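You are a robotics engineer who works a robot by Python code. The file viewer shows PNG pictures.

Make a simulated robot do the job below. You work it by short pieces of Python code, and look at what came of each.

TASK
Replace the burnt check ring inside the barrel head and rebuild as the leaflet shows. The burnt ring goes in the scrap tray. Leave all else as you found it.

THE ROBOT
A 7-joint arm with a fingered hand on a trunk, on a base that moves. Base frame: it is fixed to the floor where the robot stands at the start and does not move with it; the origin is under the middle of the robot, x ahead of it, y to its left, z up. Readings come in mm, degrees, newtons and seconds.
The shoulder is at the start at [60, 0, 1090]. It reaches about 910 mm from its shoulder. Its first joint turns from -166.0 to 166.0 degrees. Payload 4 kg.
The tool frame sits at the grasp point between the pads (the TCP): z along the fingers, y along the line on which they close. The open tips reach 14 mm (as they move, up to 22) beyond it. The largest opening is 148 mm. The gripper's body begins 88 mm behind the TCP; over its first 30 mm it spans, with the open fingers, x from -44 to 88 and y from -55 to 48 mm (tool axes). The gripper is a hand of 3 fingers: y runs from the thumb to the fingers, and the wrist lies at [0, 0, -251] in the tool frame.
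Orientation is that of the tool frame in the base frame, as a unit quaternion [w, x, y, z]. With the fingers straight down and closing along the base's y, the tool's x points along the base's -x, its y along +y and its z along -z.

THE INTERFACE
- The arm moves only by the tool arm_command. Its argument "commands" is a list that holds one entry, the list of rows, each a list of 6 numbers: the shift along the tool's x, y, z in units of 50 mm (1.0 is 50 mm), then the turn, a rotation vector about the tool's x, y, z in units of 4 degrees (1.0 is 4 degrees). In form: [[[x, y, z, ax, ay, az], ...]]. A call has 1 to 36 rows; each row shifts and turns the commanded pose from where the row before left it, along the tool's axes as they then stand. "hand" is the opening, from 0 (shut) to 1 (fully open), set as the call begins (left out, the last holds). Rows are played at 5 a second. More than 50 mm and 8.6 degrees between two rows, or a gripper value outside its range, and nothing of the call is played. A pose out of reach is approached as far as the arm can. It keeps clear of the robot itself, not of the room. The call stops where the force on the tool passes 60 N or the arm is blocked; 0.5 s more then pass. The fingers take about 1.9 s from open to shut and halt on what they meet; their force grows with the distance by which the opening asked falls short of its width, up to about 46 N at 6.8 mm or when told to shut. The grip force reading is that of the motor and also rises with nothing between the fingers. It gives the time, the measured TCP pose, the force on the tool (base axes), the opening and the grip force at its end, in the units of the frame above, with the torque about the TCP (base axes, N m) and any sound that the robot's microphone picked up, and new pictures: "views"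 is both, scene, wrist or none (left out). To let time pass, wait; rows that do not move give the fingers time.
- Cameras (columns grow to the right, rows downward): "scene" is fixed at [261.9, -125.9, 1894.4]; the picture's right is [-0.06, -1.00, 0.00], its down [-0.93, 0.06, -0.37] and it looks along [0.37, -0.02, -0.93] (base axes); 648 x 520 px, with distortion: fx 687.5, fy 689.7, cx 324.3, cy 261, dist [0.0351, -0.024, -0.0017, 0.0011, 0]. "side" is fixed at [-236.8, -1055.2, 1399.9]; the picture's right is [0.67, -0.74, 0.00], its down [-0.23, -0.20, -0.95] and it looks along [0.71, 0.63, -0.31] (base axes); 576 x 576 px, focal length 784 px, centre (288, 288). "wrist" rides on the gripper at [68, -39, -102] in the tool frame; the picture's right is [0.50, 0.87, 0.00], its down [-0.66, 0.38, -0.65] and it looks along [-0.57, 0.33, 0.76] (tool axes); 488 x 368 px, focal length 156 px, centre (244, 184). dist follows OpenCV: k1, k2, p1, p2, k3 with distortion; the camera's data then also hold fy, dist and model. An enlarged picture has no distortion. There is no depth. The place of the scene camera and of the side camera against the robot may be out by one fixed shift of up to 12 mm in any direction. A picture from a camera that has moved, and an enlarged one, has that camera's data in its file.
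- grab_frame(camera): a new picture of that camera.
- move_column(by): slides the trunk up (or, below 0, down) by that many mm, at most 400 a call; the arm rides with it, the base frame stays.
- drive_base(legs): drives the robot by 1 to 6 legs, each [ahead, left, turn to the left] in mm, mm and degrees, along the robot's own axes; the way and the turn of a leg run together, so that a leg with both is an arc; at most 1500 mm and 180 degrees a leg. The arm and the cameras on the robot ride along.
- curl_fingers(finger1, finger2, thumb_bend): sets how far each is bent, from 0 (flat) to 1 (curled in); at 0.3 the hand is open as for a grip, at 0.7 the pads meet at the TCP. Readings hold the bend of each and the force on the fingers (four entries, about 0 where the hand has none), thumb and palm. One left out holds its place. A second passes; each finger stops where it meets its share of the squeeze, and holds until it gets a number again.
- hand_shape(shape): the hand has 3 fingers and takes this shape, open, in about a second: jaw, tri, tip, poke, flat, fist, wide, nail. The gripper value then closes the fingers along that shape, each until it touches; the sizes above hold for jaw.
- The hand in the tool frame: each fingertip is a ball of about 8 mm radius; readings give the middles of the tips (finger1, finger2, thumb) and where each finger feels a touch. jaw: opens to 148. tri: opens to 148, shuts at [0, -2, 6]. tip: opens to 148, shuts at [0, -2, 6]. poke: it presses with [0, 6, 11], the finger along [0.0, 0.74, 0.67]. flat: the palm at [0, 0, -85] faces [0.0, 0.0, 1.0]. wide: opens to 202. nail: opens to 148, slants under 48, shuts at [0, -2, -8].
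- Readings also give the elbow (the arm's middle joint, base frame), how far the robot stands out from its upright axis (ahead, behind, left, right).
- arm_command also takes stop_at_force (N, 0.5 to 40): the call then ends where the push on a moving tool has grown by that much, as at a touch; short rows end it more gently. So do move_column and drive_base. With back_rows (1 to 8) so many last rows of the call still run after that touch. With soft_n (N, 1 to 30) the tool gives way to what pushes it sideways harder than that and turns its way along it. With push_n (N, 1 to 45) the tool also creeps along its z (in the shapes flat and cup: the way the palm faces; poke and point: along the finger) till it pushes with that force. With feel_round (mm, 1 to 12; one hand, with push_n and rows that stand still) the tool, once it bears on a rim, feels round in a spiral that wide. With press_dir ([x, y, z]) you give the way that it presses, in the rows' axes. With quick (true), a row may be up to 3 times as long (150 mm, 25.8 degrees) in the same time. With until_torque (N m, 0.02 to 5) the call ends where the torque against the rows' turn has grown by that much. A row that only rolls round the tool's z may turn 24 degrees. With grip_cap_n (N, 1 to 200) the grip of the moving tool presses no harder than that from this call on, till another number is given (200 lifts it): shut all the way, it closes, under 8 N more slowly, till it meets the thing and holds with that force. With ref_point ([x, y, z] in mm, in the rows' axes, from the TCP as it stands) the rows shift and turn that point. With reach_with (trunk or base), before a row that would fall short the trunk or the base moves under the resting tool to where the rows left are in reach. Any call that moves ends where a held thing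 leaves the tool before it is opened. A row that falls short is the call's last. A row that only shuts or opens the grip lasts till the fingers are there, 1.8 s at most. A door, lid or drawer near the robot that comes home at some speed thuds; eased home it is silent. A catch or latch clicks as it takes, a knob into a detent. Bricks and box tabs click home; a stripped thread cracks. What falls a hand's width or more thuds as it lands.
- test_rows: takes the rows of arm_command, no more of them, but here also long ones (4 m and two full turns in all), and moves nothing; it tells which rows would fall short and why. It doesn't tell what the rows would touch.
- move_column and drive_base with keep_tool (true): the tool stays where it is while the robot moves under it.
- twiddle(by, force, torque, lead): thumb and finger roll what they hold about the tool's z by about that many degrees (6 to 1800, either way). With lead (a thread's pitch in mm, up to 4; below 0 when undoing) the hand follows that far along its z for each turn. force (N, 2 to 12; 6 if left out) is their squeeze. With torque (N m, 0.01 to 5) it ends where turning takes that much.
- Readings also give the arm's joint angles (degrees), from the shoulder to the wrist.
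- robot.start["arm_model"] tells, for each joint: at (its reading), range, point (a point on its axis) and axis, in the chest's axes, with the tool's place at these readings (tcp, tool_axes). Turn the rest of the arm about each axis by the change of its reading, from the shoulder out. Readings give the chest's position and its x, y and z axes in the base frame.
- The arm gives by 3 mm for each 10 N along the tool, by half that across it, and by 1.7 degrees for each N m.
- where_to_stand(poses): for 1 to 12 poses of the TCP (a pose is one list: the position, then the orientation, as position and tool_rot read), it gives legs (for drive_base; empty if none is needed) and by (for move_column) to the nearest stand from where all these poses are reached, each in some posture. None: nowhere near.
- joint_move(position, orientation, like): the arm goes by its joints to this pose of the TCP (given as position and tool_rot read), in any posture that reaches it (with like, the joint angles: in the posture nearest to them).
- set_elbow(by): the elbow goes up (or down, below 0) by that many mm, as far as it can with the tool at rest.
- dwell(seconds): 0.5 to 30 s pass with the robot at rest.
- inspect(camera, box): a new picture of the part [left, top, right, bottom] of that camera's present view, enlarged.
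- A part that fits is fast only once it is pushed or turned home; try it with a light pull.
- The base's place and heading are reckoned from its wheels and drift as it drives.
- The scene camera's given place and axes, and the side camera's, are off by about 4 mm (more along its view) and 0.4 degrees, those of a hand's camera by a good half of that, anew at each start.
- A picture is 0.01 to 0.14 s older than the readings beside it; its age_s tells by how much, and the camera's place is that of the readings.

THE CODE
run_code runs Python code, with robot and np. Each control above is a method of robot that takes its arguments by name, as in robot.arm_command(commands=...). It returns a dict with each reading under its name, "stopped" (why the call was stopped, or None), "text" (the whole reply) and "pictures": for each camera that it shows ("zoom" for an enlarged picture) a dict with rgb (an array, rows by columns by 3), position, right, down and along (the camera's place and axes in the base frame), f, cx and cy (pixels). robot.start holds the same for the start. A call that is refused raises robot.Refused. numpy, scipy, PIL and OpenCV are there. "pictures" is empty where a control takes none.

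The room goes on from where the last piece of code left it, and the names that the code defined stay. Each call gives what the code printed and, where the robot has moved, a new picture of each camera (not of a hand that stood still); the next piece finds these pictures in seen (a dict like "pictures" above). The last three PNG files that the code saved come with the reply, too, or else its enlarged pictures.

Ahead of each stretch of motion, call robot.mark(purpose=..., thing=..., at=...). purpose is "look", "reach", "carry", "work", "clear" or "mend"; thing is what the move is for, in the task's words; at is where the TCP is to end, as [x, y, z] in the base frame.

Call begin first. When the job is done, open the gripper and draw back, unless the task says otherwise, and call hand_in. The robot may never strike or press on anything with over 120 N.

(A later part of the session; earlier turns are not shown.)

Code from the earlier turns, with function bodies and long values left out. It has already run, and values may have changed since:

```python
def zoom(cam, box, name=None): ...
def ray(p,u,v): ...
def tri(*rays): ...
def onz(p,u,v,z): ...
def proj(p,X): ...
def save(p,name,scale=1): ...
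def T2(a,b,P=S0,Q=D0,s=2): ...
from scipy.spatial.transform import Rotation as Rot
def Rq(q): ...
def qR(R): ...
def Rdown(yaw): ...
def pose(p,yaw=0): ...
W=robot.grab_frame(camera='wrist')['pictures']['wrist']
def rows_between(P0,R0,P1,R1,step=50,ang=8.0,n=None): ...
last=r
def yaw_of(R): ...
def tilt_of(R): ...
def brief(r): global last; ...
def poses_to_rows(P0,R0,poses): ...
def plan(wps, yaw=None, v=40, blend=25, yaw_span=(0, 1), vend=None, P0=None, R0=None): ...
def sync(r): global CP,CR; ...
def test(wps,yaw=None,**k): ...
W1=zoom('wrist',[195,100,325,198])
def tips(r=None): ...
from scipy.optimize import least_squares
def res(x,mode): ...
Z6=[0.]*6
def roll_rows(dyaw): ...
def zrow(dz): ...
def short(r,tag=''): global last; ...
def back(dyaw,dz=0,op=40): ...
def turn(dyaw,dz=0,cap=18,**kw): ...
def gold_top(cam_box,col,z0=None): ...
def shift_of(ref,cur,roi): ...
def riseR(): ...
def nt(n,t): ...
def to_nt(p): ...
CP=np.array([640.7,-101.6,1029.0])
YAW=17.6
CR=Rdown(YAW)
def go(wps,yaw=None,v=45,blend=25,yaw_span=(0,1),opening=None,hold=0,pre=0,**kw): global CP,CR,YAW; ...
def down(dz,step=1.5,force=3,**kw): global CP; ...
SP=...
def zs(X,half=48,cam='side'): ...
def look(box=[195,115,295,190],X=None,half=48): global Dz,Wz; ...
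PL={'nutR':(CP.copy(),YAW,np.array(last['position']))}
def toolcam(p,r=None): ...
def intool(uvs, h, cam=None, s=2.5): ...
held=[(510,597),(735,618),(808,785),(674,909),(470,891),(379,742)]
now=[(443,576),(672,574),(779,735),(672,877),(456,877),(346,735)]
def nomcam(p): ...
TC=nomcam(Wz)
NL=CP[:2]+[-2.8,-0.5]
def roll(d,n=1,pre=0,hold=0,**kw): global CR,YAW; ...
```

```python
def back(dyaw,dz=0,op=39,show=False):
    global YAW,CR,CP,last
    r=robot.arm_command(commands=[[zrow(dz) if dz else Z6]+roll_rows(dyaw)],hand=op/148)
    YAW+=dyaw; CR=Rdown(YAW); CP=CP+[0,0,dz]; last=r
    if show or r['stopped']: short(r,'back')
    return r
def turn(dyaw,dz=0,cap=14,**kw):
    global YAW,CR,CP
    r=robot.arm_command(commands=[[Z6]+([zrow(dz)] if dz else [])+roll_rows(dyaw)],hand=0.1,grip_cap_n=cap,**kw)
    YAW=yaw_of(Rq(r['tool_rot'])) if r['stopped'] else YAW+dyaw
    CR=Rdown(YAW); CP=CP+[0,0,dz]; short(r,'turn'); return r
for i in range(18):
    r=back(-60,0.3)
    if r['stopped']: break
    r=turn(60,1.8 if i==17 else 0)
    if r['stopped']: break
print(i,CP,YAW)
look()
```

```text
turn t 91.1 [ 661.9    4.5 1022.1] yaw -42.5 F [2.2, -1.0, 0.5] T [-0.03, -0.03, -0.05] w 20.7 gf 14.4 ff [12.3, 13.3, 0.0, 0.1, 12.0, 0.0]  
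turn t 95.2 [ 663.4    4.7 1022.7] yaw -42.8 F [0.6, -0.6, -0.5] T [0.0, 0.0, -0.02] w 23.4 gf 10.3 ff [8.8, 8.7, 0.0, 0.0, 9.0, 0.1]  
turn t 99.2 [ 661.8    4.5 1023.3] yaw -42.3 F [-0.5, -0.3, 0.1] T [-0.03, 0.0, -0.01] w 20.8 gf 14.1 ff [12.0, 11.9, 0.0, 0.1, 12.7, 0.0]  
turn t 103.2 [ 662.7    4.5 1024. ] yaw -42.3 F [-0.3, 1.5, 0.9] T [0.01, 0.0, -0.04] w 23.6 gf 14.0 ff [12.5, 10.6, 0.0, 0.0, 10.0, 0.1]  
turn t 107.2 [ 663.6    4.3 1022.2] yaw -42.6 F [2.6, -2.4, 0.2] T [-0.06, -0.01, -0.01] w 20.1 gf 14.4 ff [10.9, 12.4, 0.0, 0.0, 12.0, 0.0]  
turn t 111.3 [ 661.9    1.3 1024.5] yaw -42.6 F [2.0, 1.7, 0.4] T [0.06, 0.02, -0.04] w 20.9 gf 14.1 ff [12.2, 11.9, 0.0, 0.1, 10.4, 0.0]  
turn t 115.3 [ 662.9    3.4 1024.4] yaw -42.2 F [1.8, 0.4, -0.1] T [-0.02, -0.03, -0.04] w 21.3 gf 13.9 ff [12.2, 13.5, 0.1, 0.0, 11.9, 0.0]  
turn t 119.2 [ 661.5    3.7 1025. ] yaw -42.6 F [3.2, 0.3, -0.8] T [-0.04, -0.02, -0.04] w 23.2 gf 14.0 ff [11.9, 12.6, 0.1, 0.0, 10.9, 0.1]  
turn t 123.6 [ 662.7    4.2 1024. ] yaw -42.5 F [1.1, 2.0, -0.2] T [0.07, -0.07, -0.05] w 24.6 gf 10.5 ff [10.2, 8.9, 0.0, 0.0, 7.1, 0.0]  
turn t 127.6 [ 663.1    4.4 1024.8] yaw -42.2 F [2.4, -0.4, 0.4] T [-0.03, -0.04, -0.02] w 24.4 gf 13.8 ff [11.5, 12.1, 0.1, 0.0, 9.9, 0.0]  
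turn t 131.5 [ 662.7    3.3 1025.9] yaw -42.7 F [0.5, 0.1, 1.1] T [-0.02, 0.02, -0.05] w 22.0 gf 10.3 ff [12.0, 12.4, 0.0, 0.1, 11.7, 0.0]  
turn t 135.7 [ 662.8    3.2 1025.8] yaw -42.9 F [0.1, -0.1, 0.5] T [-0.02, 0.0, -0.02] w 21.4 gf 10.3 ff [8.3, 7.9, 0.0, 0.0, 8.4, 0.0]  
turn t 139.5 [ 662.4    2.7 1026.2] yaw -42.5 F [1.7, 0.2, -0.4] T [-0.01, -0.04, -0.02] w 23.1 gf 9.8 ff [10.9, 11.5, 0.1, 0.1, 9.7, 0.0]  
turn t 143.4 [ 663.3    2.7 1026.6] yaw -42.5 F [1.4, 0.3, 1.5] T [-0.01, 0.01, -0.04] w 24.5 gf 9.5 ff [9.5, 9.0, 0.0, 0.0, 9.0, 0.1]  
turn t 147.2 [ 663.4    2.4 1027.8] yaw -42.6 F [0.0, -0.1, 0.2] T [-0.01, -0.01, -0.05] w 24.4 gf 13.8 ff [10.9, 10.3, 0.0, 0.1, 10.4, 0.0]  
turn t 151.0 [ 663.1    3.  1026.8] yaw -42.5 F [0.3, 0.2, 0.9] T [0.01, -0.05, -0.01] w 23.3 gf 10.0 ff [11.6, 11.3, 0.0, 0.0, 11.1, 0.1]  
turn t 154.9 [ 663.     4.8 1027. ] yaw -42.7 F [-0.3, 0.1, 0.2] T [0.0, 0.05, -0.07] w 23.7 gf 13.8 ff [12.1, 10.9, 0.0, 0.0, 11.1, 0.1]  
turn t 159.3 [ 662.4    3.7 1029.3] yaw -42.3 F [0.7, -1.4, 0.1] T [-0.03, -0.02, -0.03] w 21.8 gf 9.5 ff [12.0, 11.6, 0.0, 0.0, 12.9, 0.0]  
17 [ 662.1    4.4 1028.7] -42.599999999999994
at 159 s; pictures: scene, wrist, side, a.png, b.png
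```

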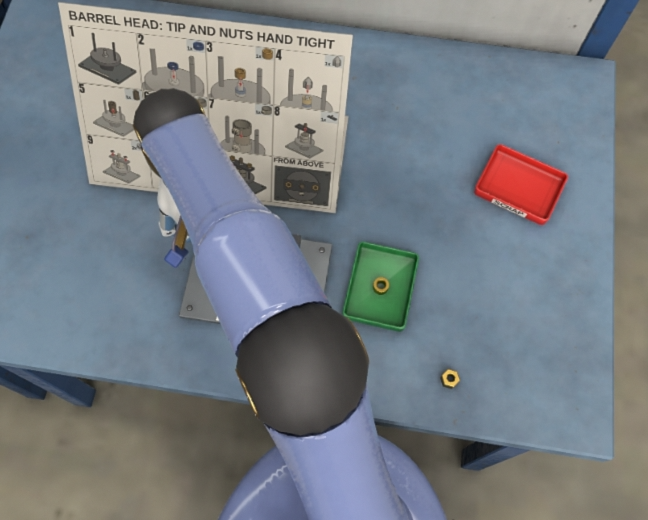

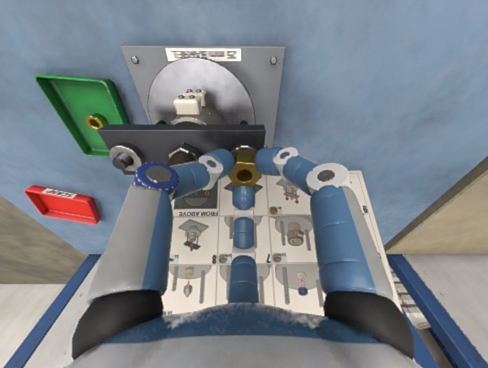

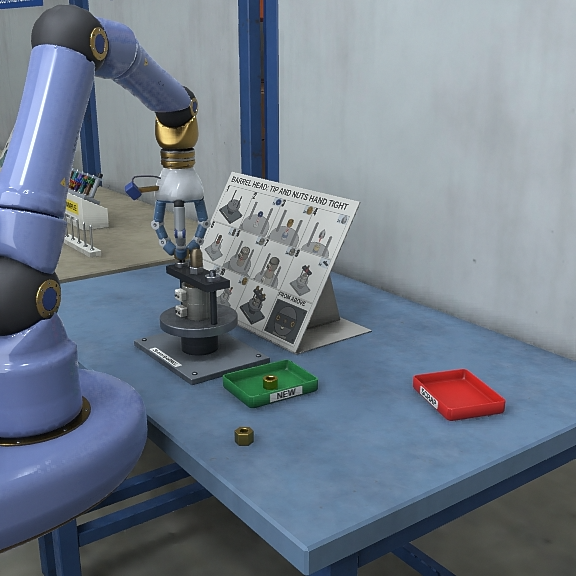

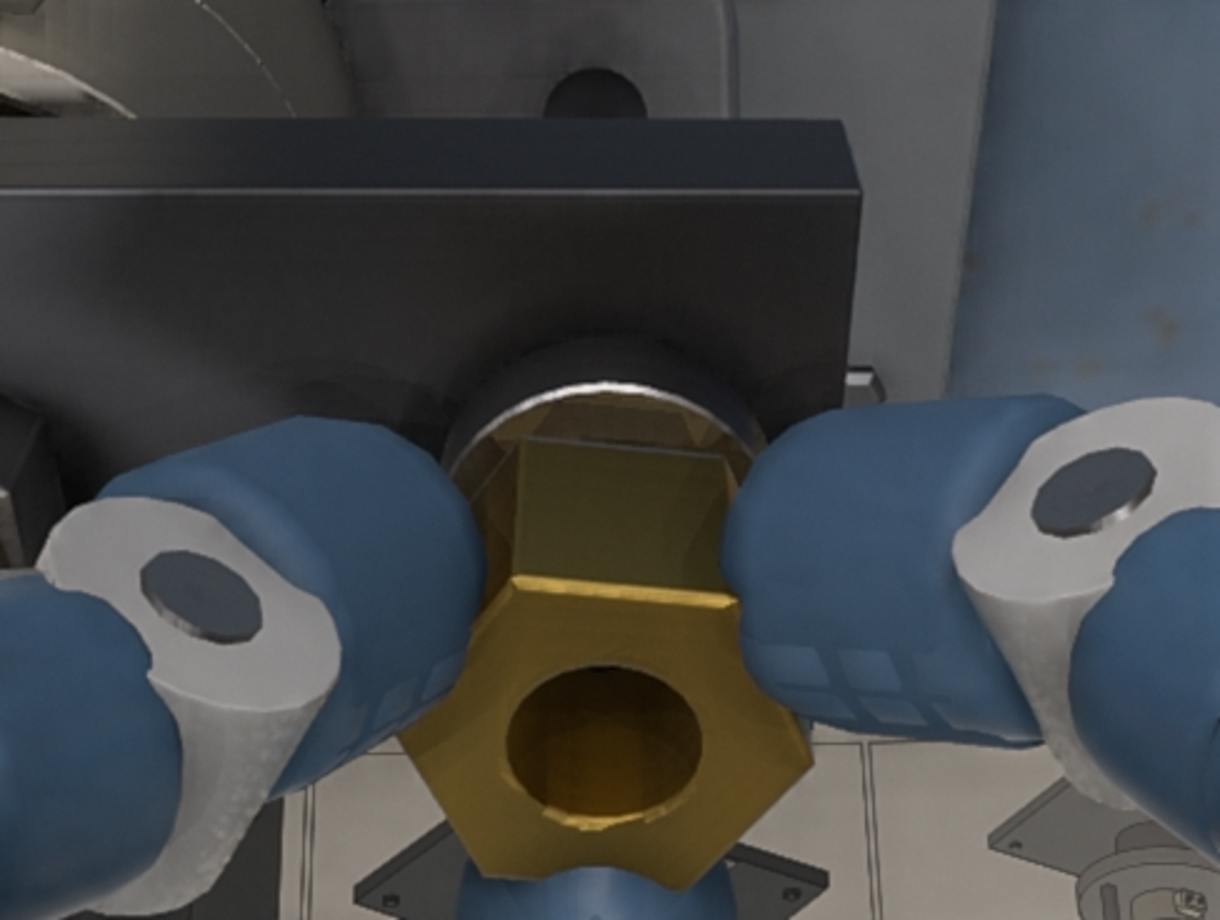

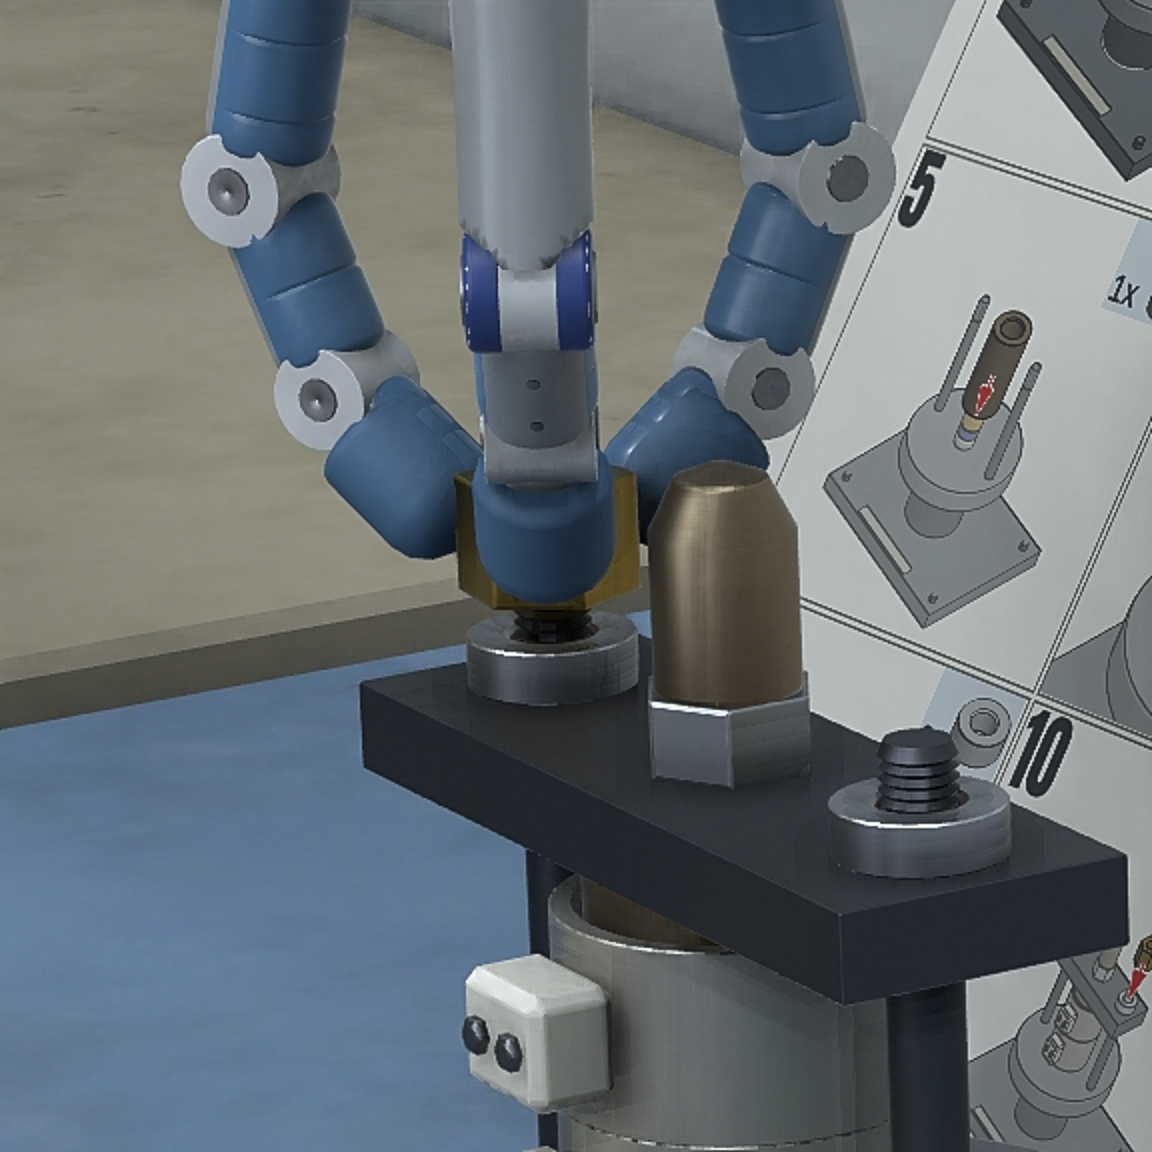

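```python
robot.mark(purpose='carry',thing='left nut',at=[*SP['nutL'],858])
def up(dz,step=3,force=5,**kw):
    global CP
    n=int(np.ceil(dz/step)); r=robot.arm_command(commands=[[zrow(dz/n)]*n],stop_at_force=force,**kw)
    if r['stopped']: CP=np.array([CP[0],CP[1],r['position'][2]])
    else: CP=CP+[0,0,dz]
    brief(r); return r
r=up(9,step=2.3,force=4.5)
look()
```

```text
t 160.5 pos [ 663.5    4.8 1039.7] yaw -42.6 tilt [-0.02  0.26] F [-0.2, -0.1, -0.4] T [-0.01, 0.01, 0.0] w 20.6 gf 10.1 ff [9.1, 8.0, 0.0, 0.1, 8.7, 0.0] stop None
   > touch: [[11.0, 6.7, 6.5], [-10.1, 5.4, 5.2], [-1.4, -11.2, 5.5]]
   > joints allow a turn about the tool's z of: [240.0, -160.0]
at 161 s; pictures: scene, wrist, side, a.png, b.png
```

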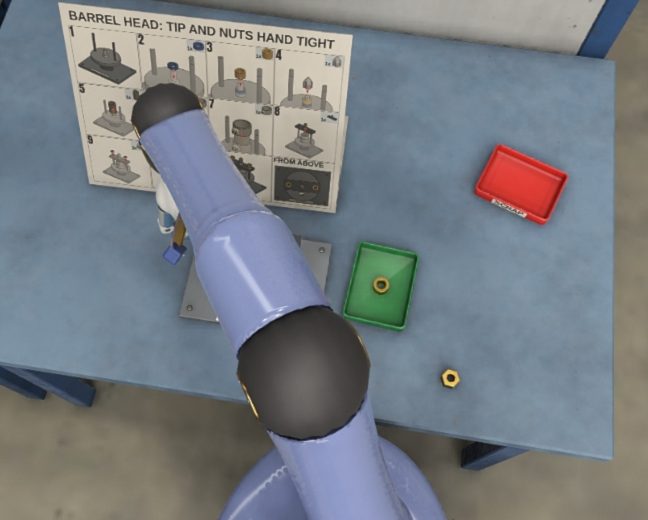

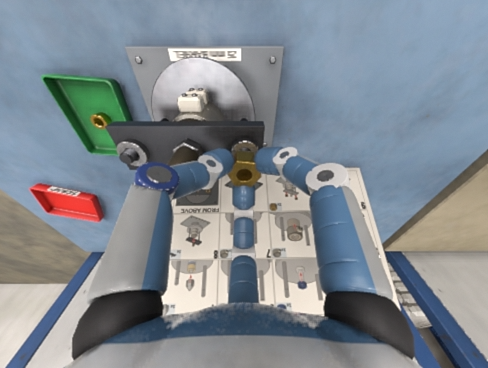

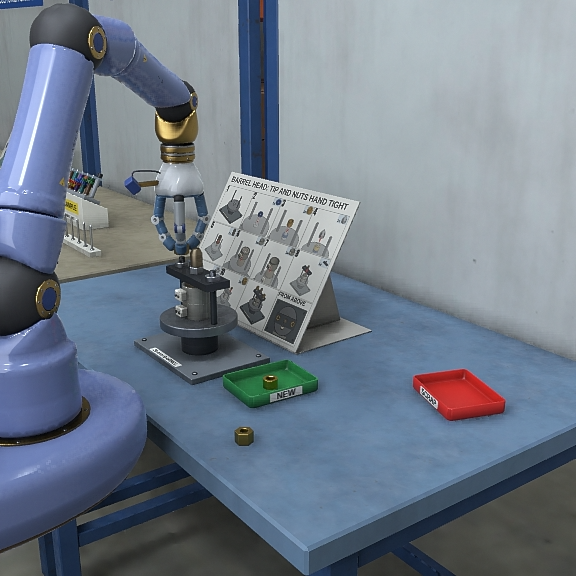

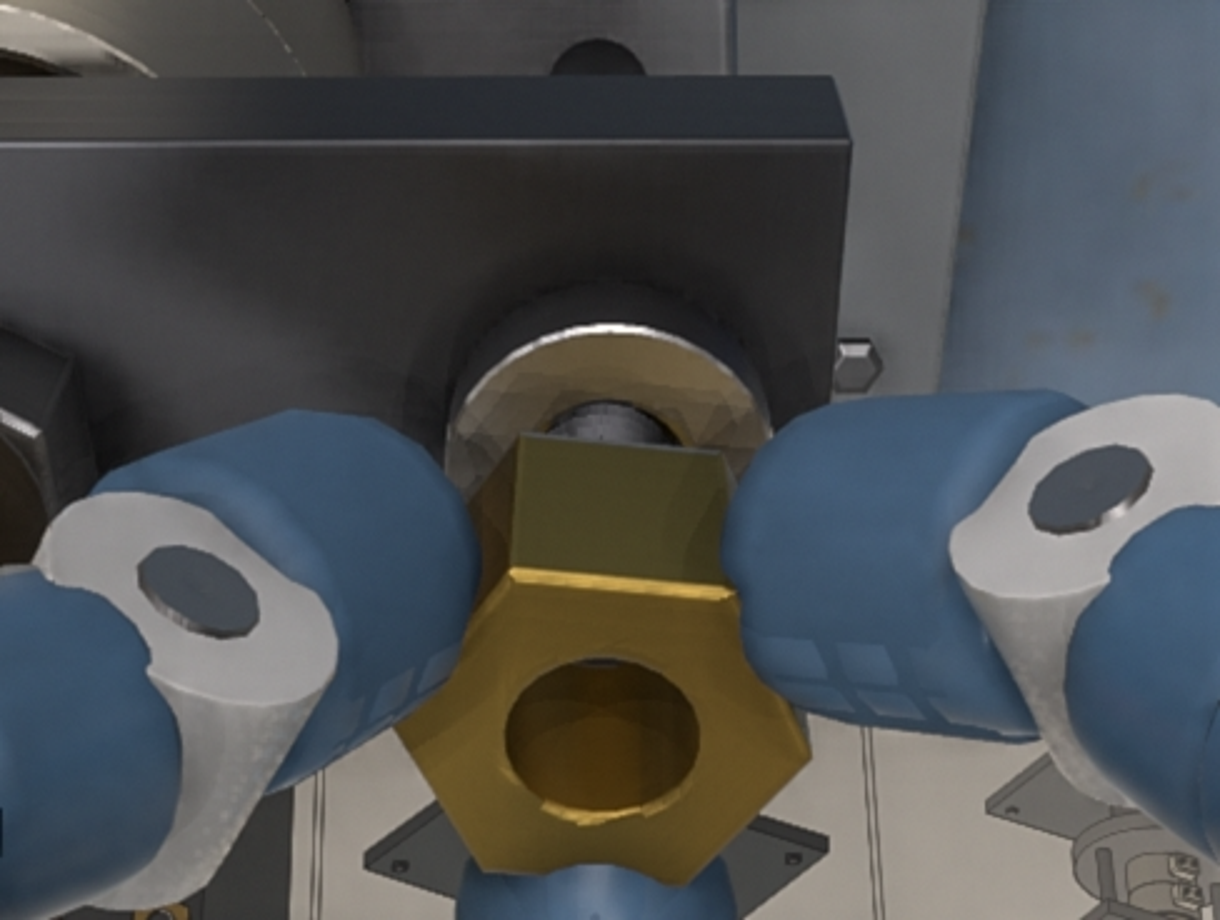

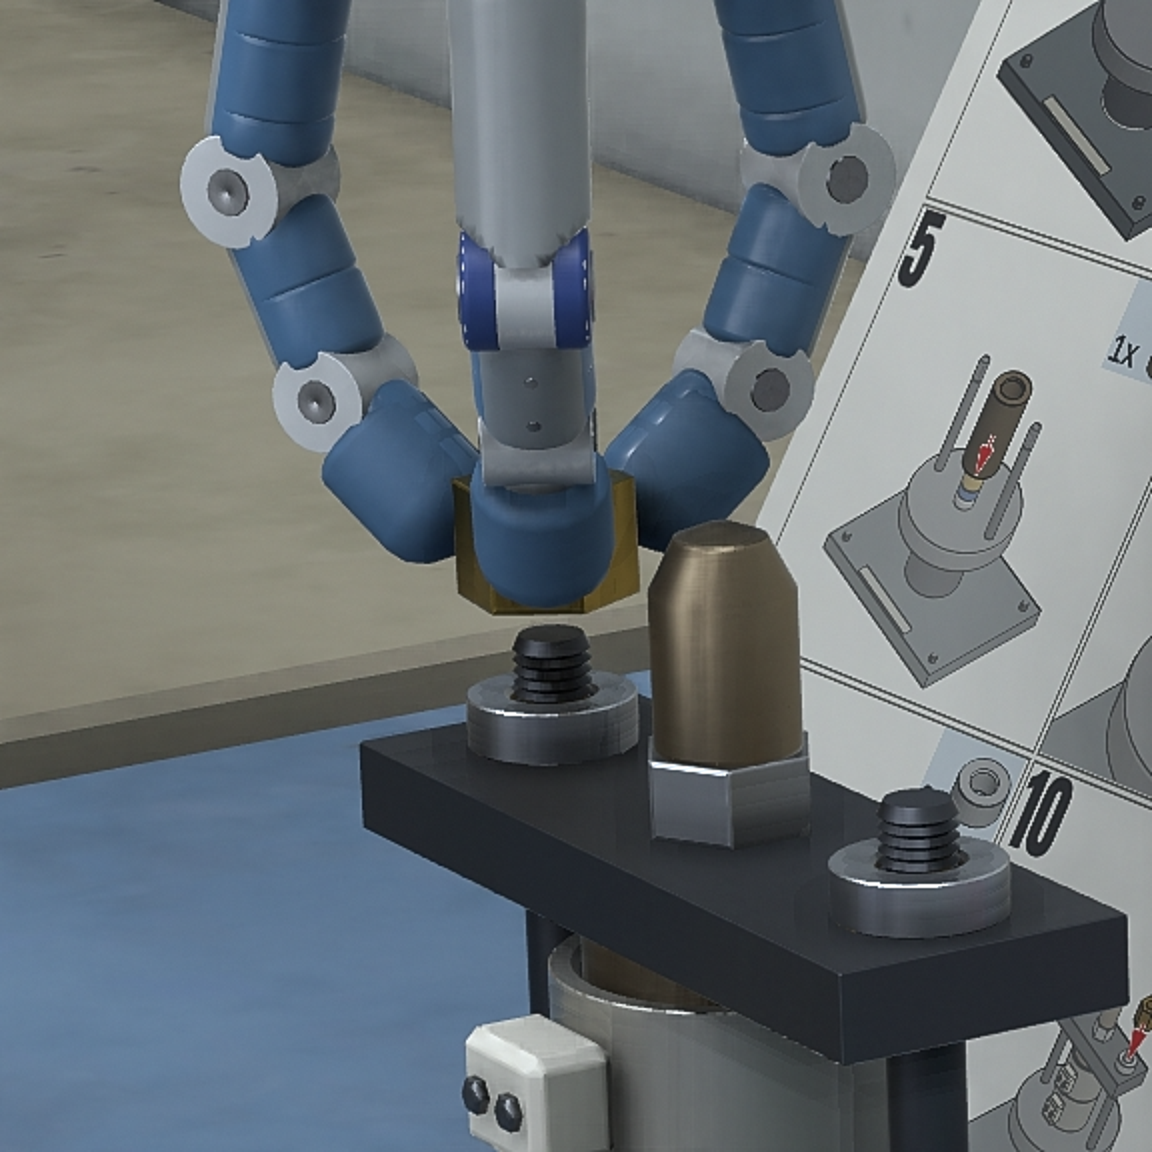

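```python
REF={'nutL_above':(Wz,Dz,CP.copy(),YAW)}
s=SP['nutL']
r=go([[CP[0],CP[1],1075],[560,-200,1060],[*s,940],[*s,864]],blend=30)
r=down(10,step=1.6,force=2.5)
PL['nutL']=(CP.copy(),YAW,np.array(last['position']))
S1=zoom('scene',[193,210,301,297]); save(S1,'c.png',2)
look()
```

```text
t 164.1 pos [ 454.3 -420.6  861.1] yaw -42.6 tilt [-0.13  0.3 ] F [-0.6, -0.3, -0.7] T [-0.01, 0.04, 0.04] w 21.2 gf 10.0 ff [10.4, 10.7, 0.0, 0.0, 11.2, 0.0] stop None
   > touch: [[11.1, 5.9, 5.0], [-9.8, 7.0, 5.3], [-0.2, -11.2, 5.0]]
   > joints allow a turn about the tool's z of: [330.0, -140.0]
   meas-cmd [-1.95 -1.79 -2.9 ] joints [14.4, 23.4, -23.4, 133.2, 20.5, 26.8, -113.4]
t 165.8 pos [ 454.6 -418.9  859.3] yaw -42.6 tilt [-0.02  0.26] F [1.0, -0.1, 0.4] T [0.0, 0.02, 0.0] w 21.9 gf 11.2 ff [10.2, 10.1, 0.0, 0.1, 9.6, 0.0] stop stopped in row 6: the force on the tool changed by as much as was asked; the commanded pose now lies on the row's line, as far along as the tool got
   > touch: [[11.2, 6.2, 5.0], [-10.5, 5.6, 4.9], [0.5, -11.8, 4.9]]
   > joints allow a turn about the tool's z of: [330.0, -140.0]
   > stopped in row 6: the force on the tool changed by as much as was asked; the commanded pose now lies on the row's line, as far along as the tool got
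at 166 s; pictures: scene, wrist, side, c.png, a.png, b.png
```

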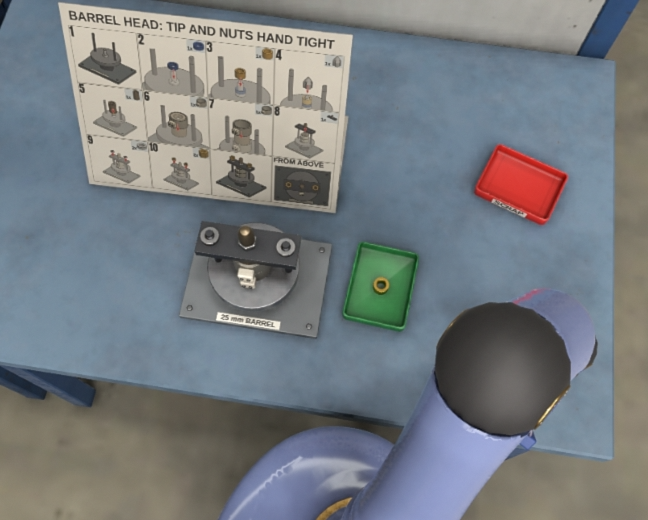

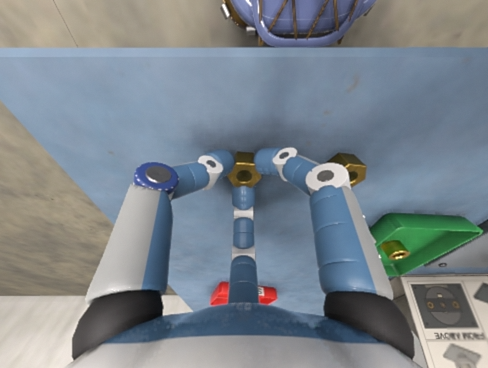

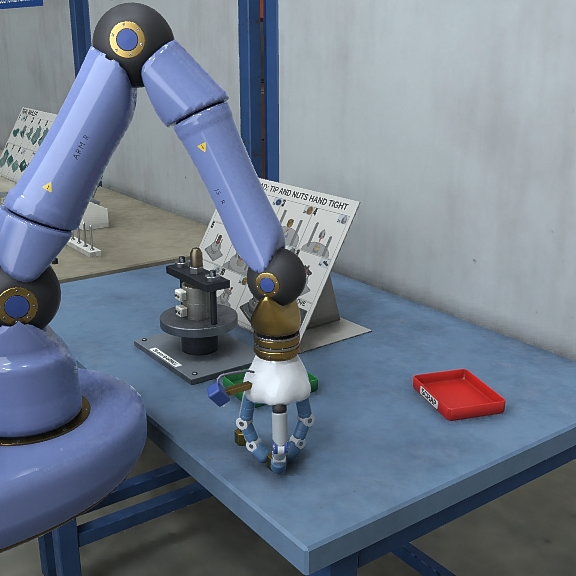

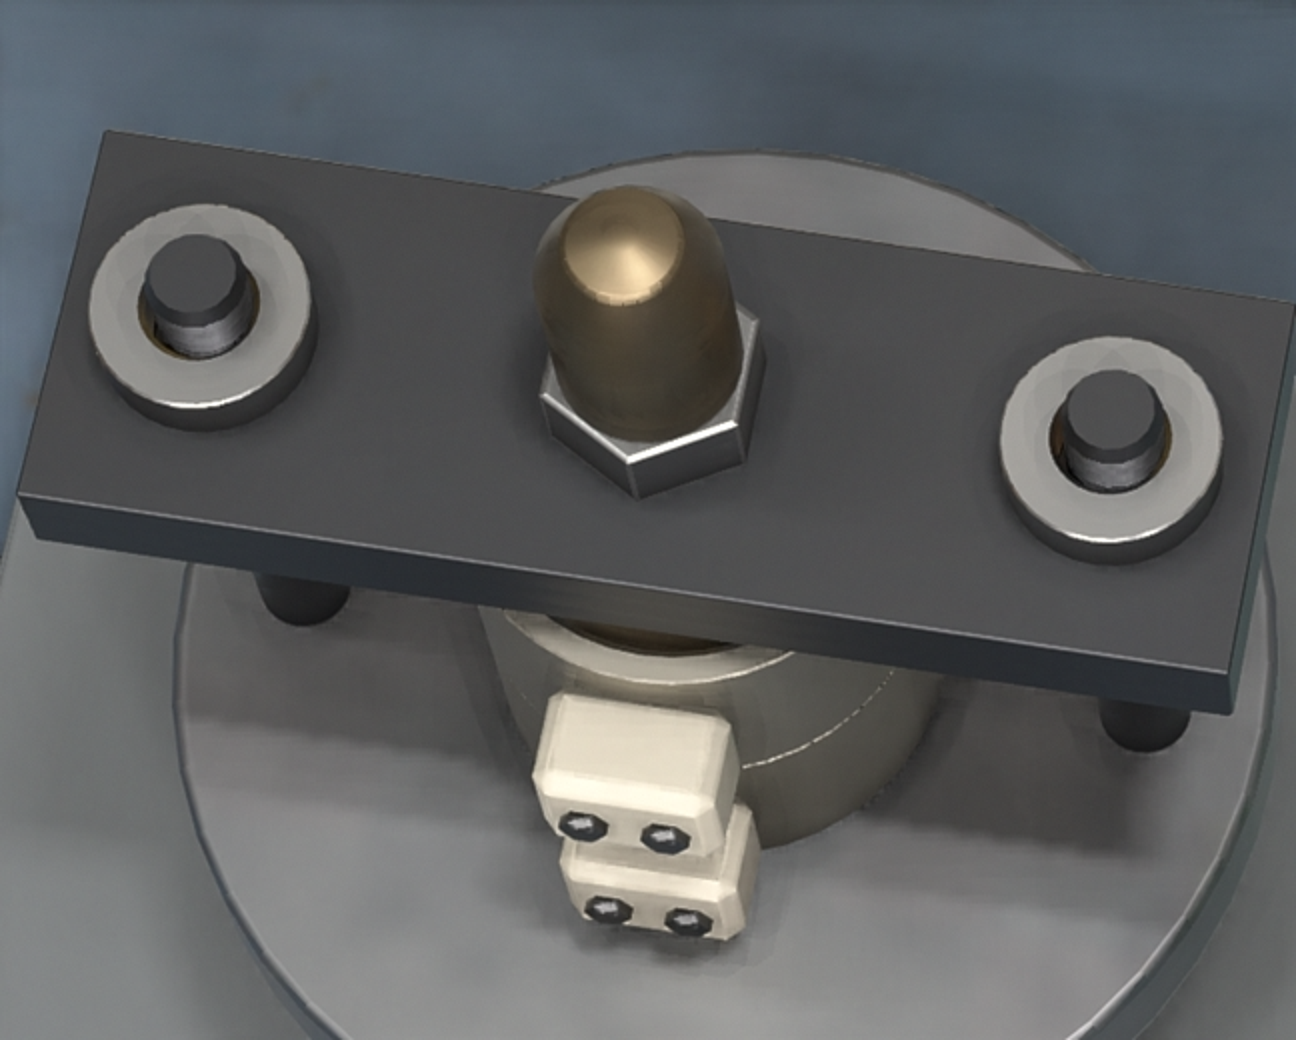

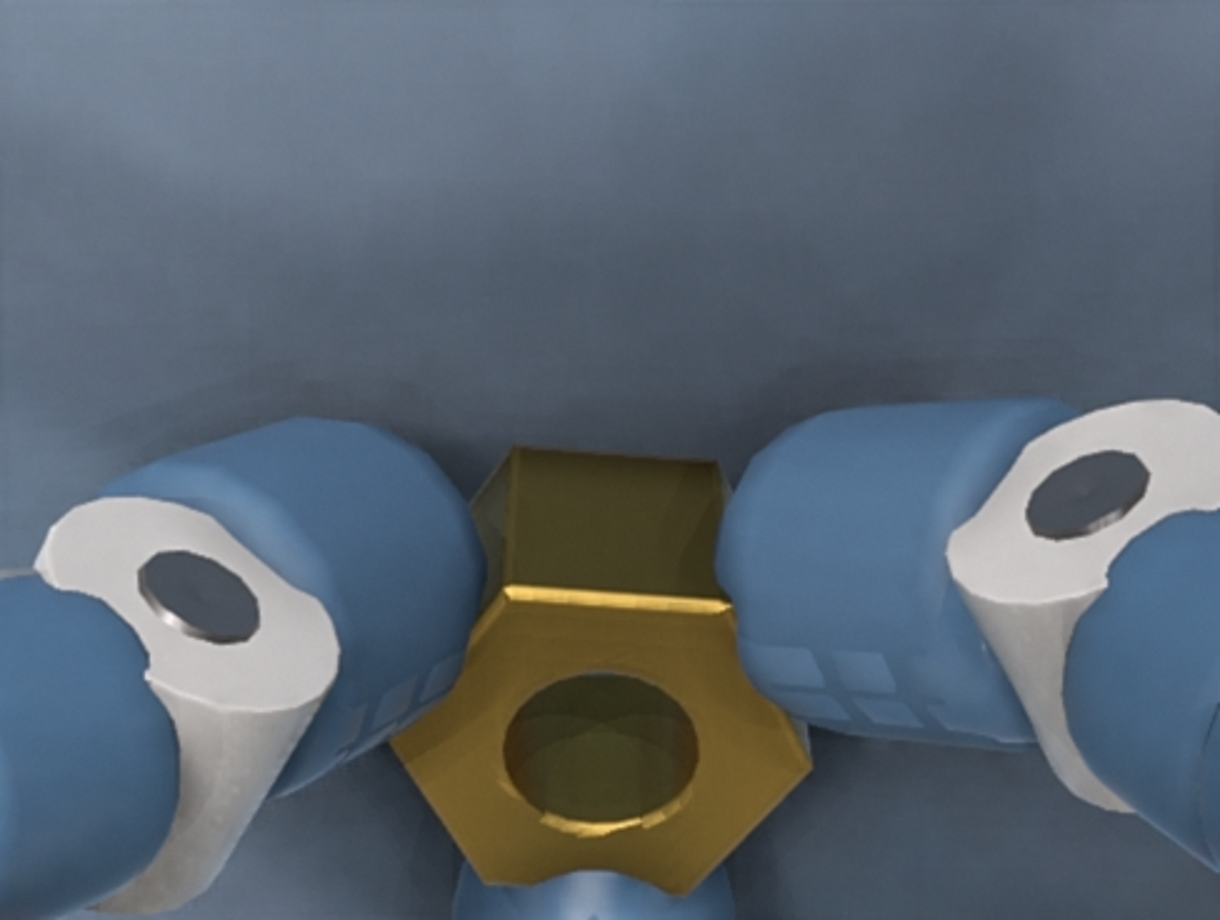

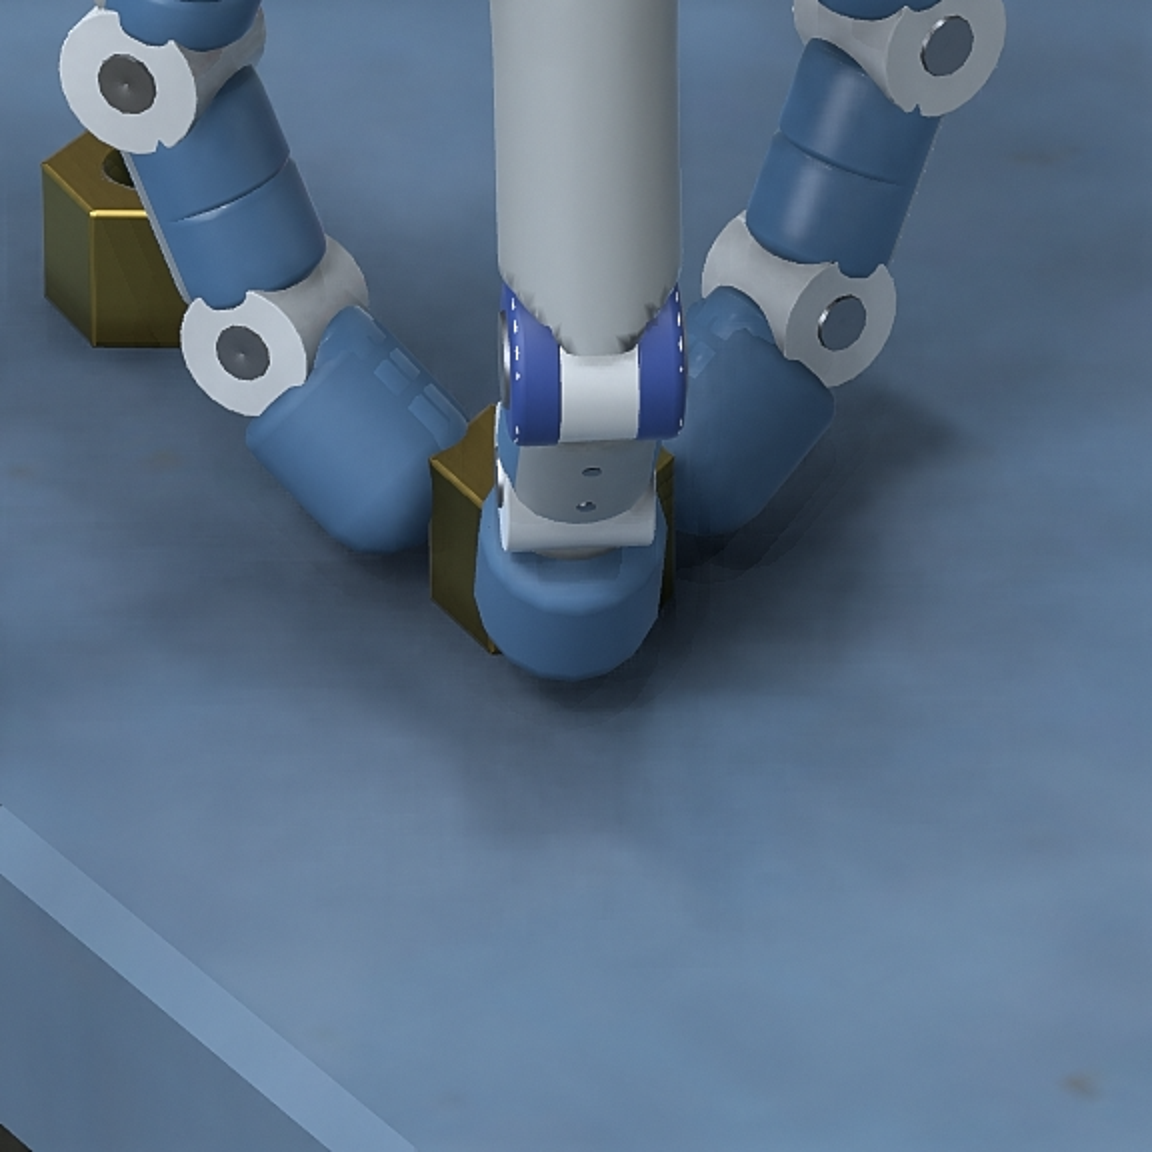

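```python
CP[2]=858.2; PL['nutL']=(CP.copy(),YAW,PL['nutL'][2])
robot.mark(purpose='reach',thing='left washer',at=[*NL,1011])
r=go([[CP[0],CP[1],920],[590,-110,1075],[*NL,1075],[*NL,1016]],-72.6,yaw_span=(0.1,0.8),blend=30,opening=40,pre=1)
look()
```

```text
t 170.6 pos [ 662.7    1.7 1019.2] yaw -72.6 tilt [-0.12  0.23] F [-0.3, -0.4, 0.1] T [-0.01, 0.0, 0.03] w 39.4 gf 0.0 ff [0.0, 0.1, 0.0, 0.0, 0.0, 0.0] stop None
   > joints allow a turn about the tool's z of: [210.0, -220.0]
   meas-cmd [ 0.6 -2.7  3.2] joints [-36.1, 23.0, -2.6, 94.4, 1.4, 62.7, 4.3]
at 171 s; pictures: scene, wrist, side, a.png, b.png
```

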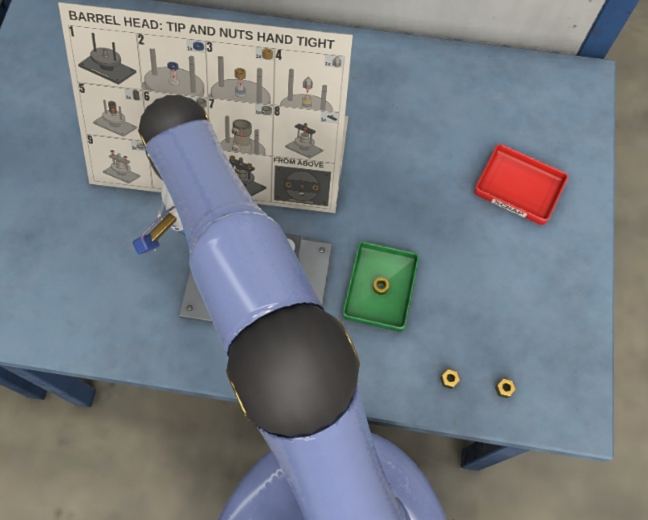

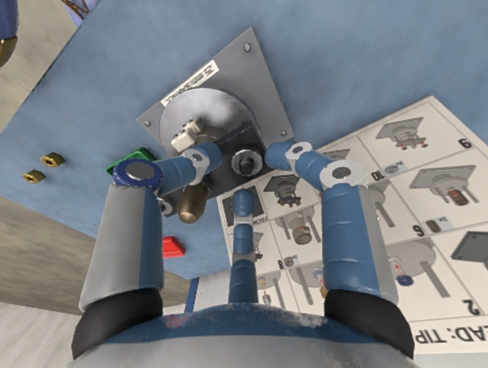

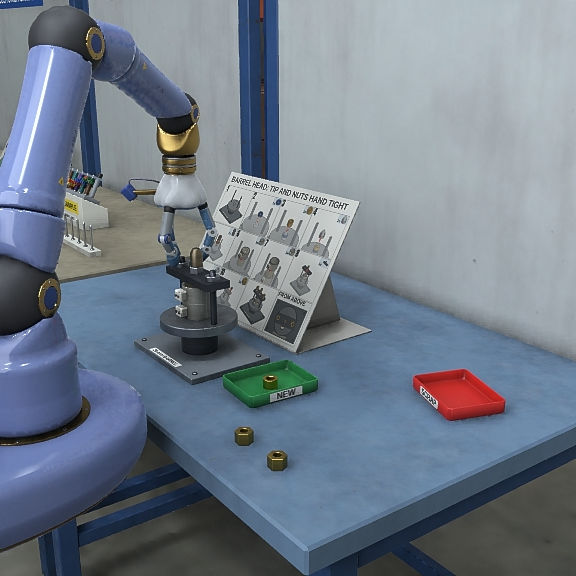

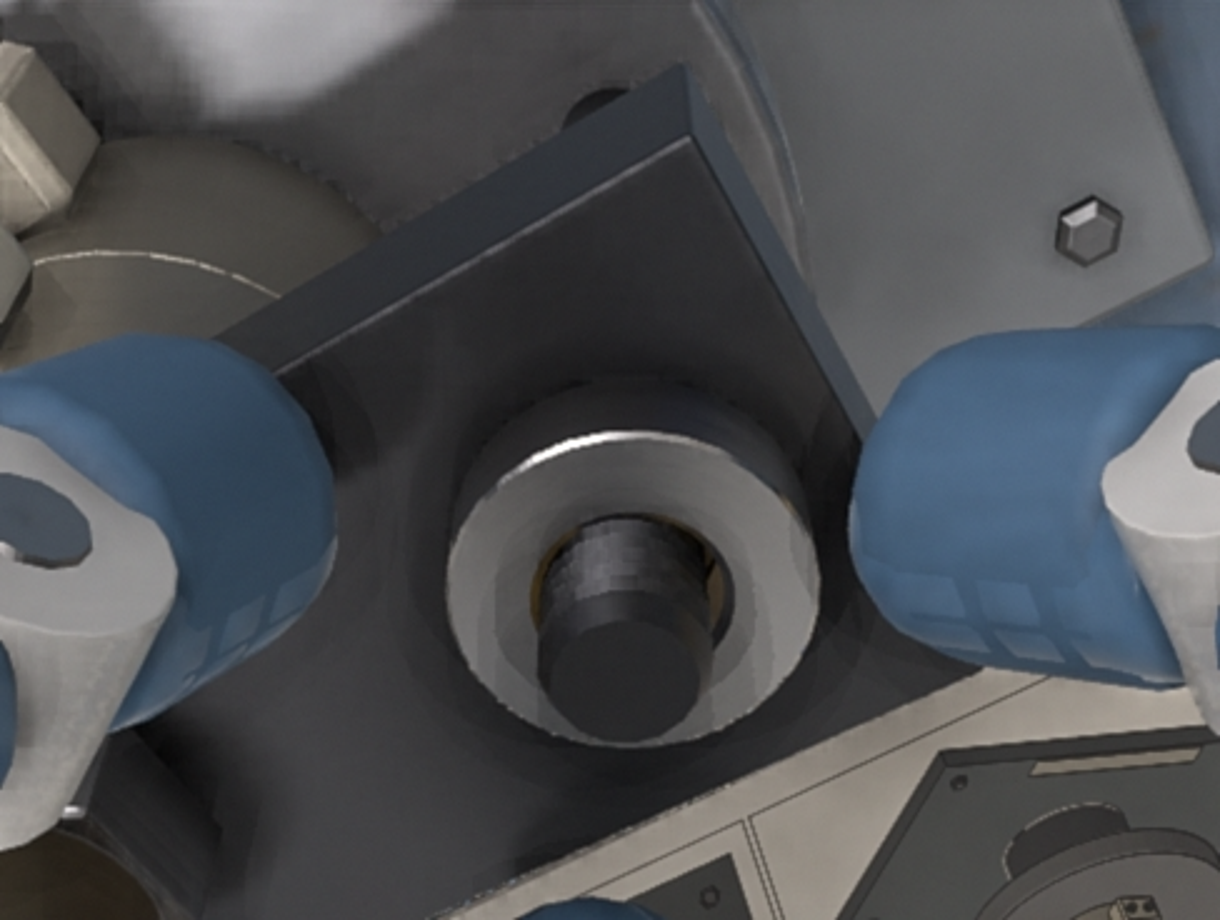

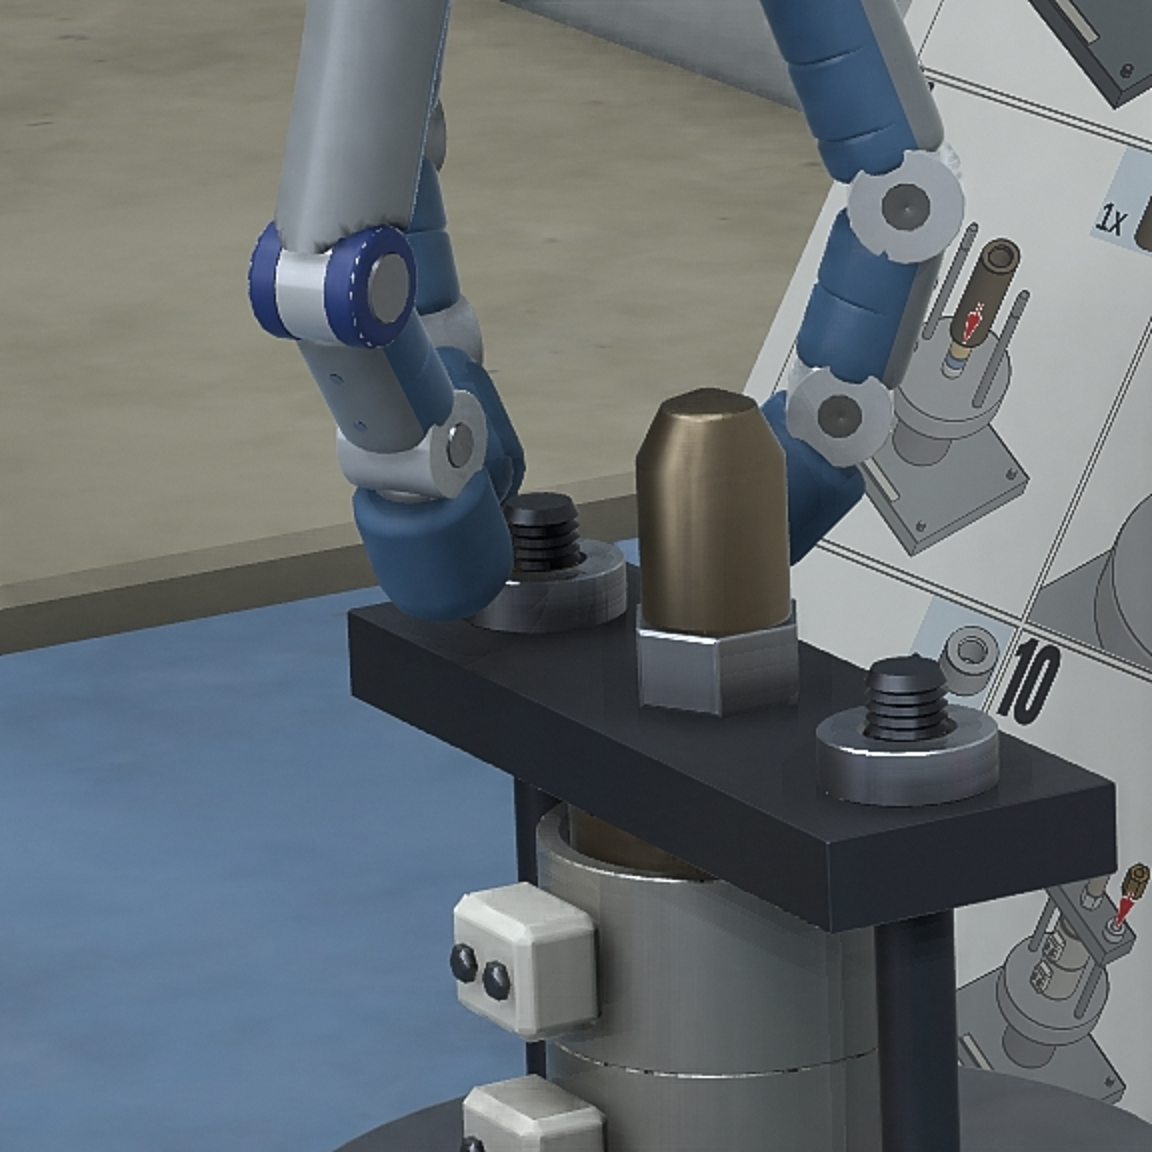

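```python
def circ(uvs,h=None,rad=None,cam=None,s=2.5):
    cam=cam or TC
    def f(x):
        hh=h if h is not None else x[2]; rr=rad if rad is not None else x[2]
        Q=intool(uvs,hh,cam,s); return np.linalg.norm(Q[:,:2]-x[:2],axis=1)-rr
    x=least_squares(f,[0,0,10 if rad is None else 0]); c=x.x
    off=CR@np.array([c[0],c[1],0])
    print('tool xy',c[:2],'rad' if rad is None else 'h','%.2f'%c[2],'base offset',off[:2],'rms %.2f'%np.sqrt(np.mean(x.fun**2))); return off[:2],c[2]
wp=[(447,590),(820,590),(630,432),(632,746)]
for h in (-12,-13,-14): circ(wp,h=h)
sp=[(550,680),(701,680),(625,619),(626,743)]
for h in (-2,-3,-4): circ(sp,h=h)
def camtcp(p=None,R=None):
    p=p or Wz; return p['position']-(CR if R is None else R)@TC['position']
print(camtcp(),last['position'],CP)
a,b=onz(S1,90/2,306/2,1004),onz(S1,311/2,306/2,1004); print('washer OD',np.linalg.norm(a-b))
```

```text
tool xy [3.82 0.74] rad 13.18 base offset [-0.44  3.86] rms 0.01
tool xy [3.26 1.09] rad 13.29 base offset [0.06 3.43] rms 0.01
tool xy [2.69 1.44] rad 13.41 base offset [0.57 3.  ] rms 0.01
tool xy [3.45 0.18] rad 5.07 base offset [-0.86  3.34] rms 0.03
tool xy [2.83 0.56] rad 5.12 base offset [-0.31  2.87] rms 0.03
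tool xy [2.21 0.94] rad 5.17 base offset [0.23 2.39] rms 0.03
[ 662.53    0.96 1018.8 ] [662.7, 1.7, 1019.2] [ 662.1    4.4 1016. ]
washer OD 26.06131720534448
at 171 s; pictures: none, as the robot has not moved
```

```python
CP=np.array([662.4,1.5,1017.2]); CR=Rot.from_rotvec(np.radians([0.25,0.08,0])).as_matrix()@Rdown(YAW); print(tilt_of(CR))
r=go([[662.3,4.7,1012.5]],opening=37)
r=down(4,step=1.0,force=2.5)
look()
```

```text
[-0.08  0.25]
t 171.4 pos [ 662.5    6.7 1014.3] yaw -72.6 tilt [-0.02  0.16] F [-0.6, -1.0, -0.6] T [0.0, -0.02, 0.0] w 37.3 gf 0.1 ff [0.1, 0.0, 0.1, 0.0, 0.0, 0.0] stop None
   > joints allow a turn about the tool's z of: [210.0, -220.0]
   meas-cmd [0.2 2.  1.8] joints [-36.5, 23.5, -2.4, 94.5, 1.4, 62.0, 4.8]
t 172.9 pos [ 662.9    6.7 1011.6] yaw -72.6 tilt [-0.09  0.07] F [-0.3, -0.5, 0.5] T [-0.05, 0.02, -0.01] w 38.3 gf 0.0 ff [0.0, 0.1, 0.0, 0.1, 0.8, 0.0] stop stopped in row 4: the force on the tool changed by as much as was asked; the commanded pose now lies on the row's line, as far along as the tool got
   > touch: [-, -, [-4.5, -27.8, 15.2]]
   > joints allow a turn about the tool's z of: [210.0, -220.0]
   > stopped in row 4: the force on the tool changed by as much as was asked; the commanded pose now lies on the row's line, as far along as the tool got
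at 173 s; pictures: scene, wrist, side, a.png, b.png
```

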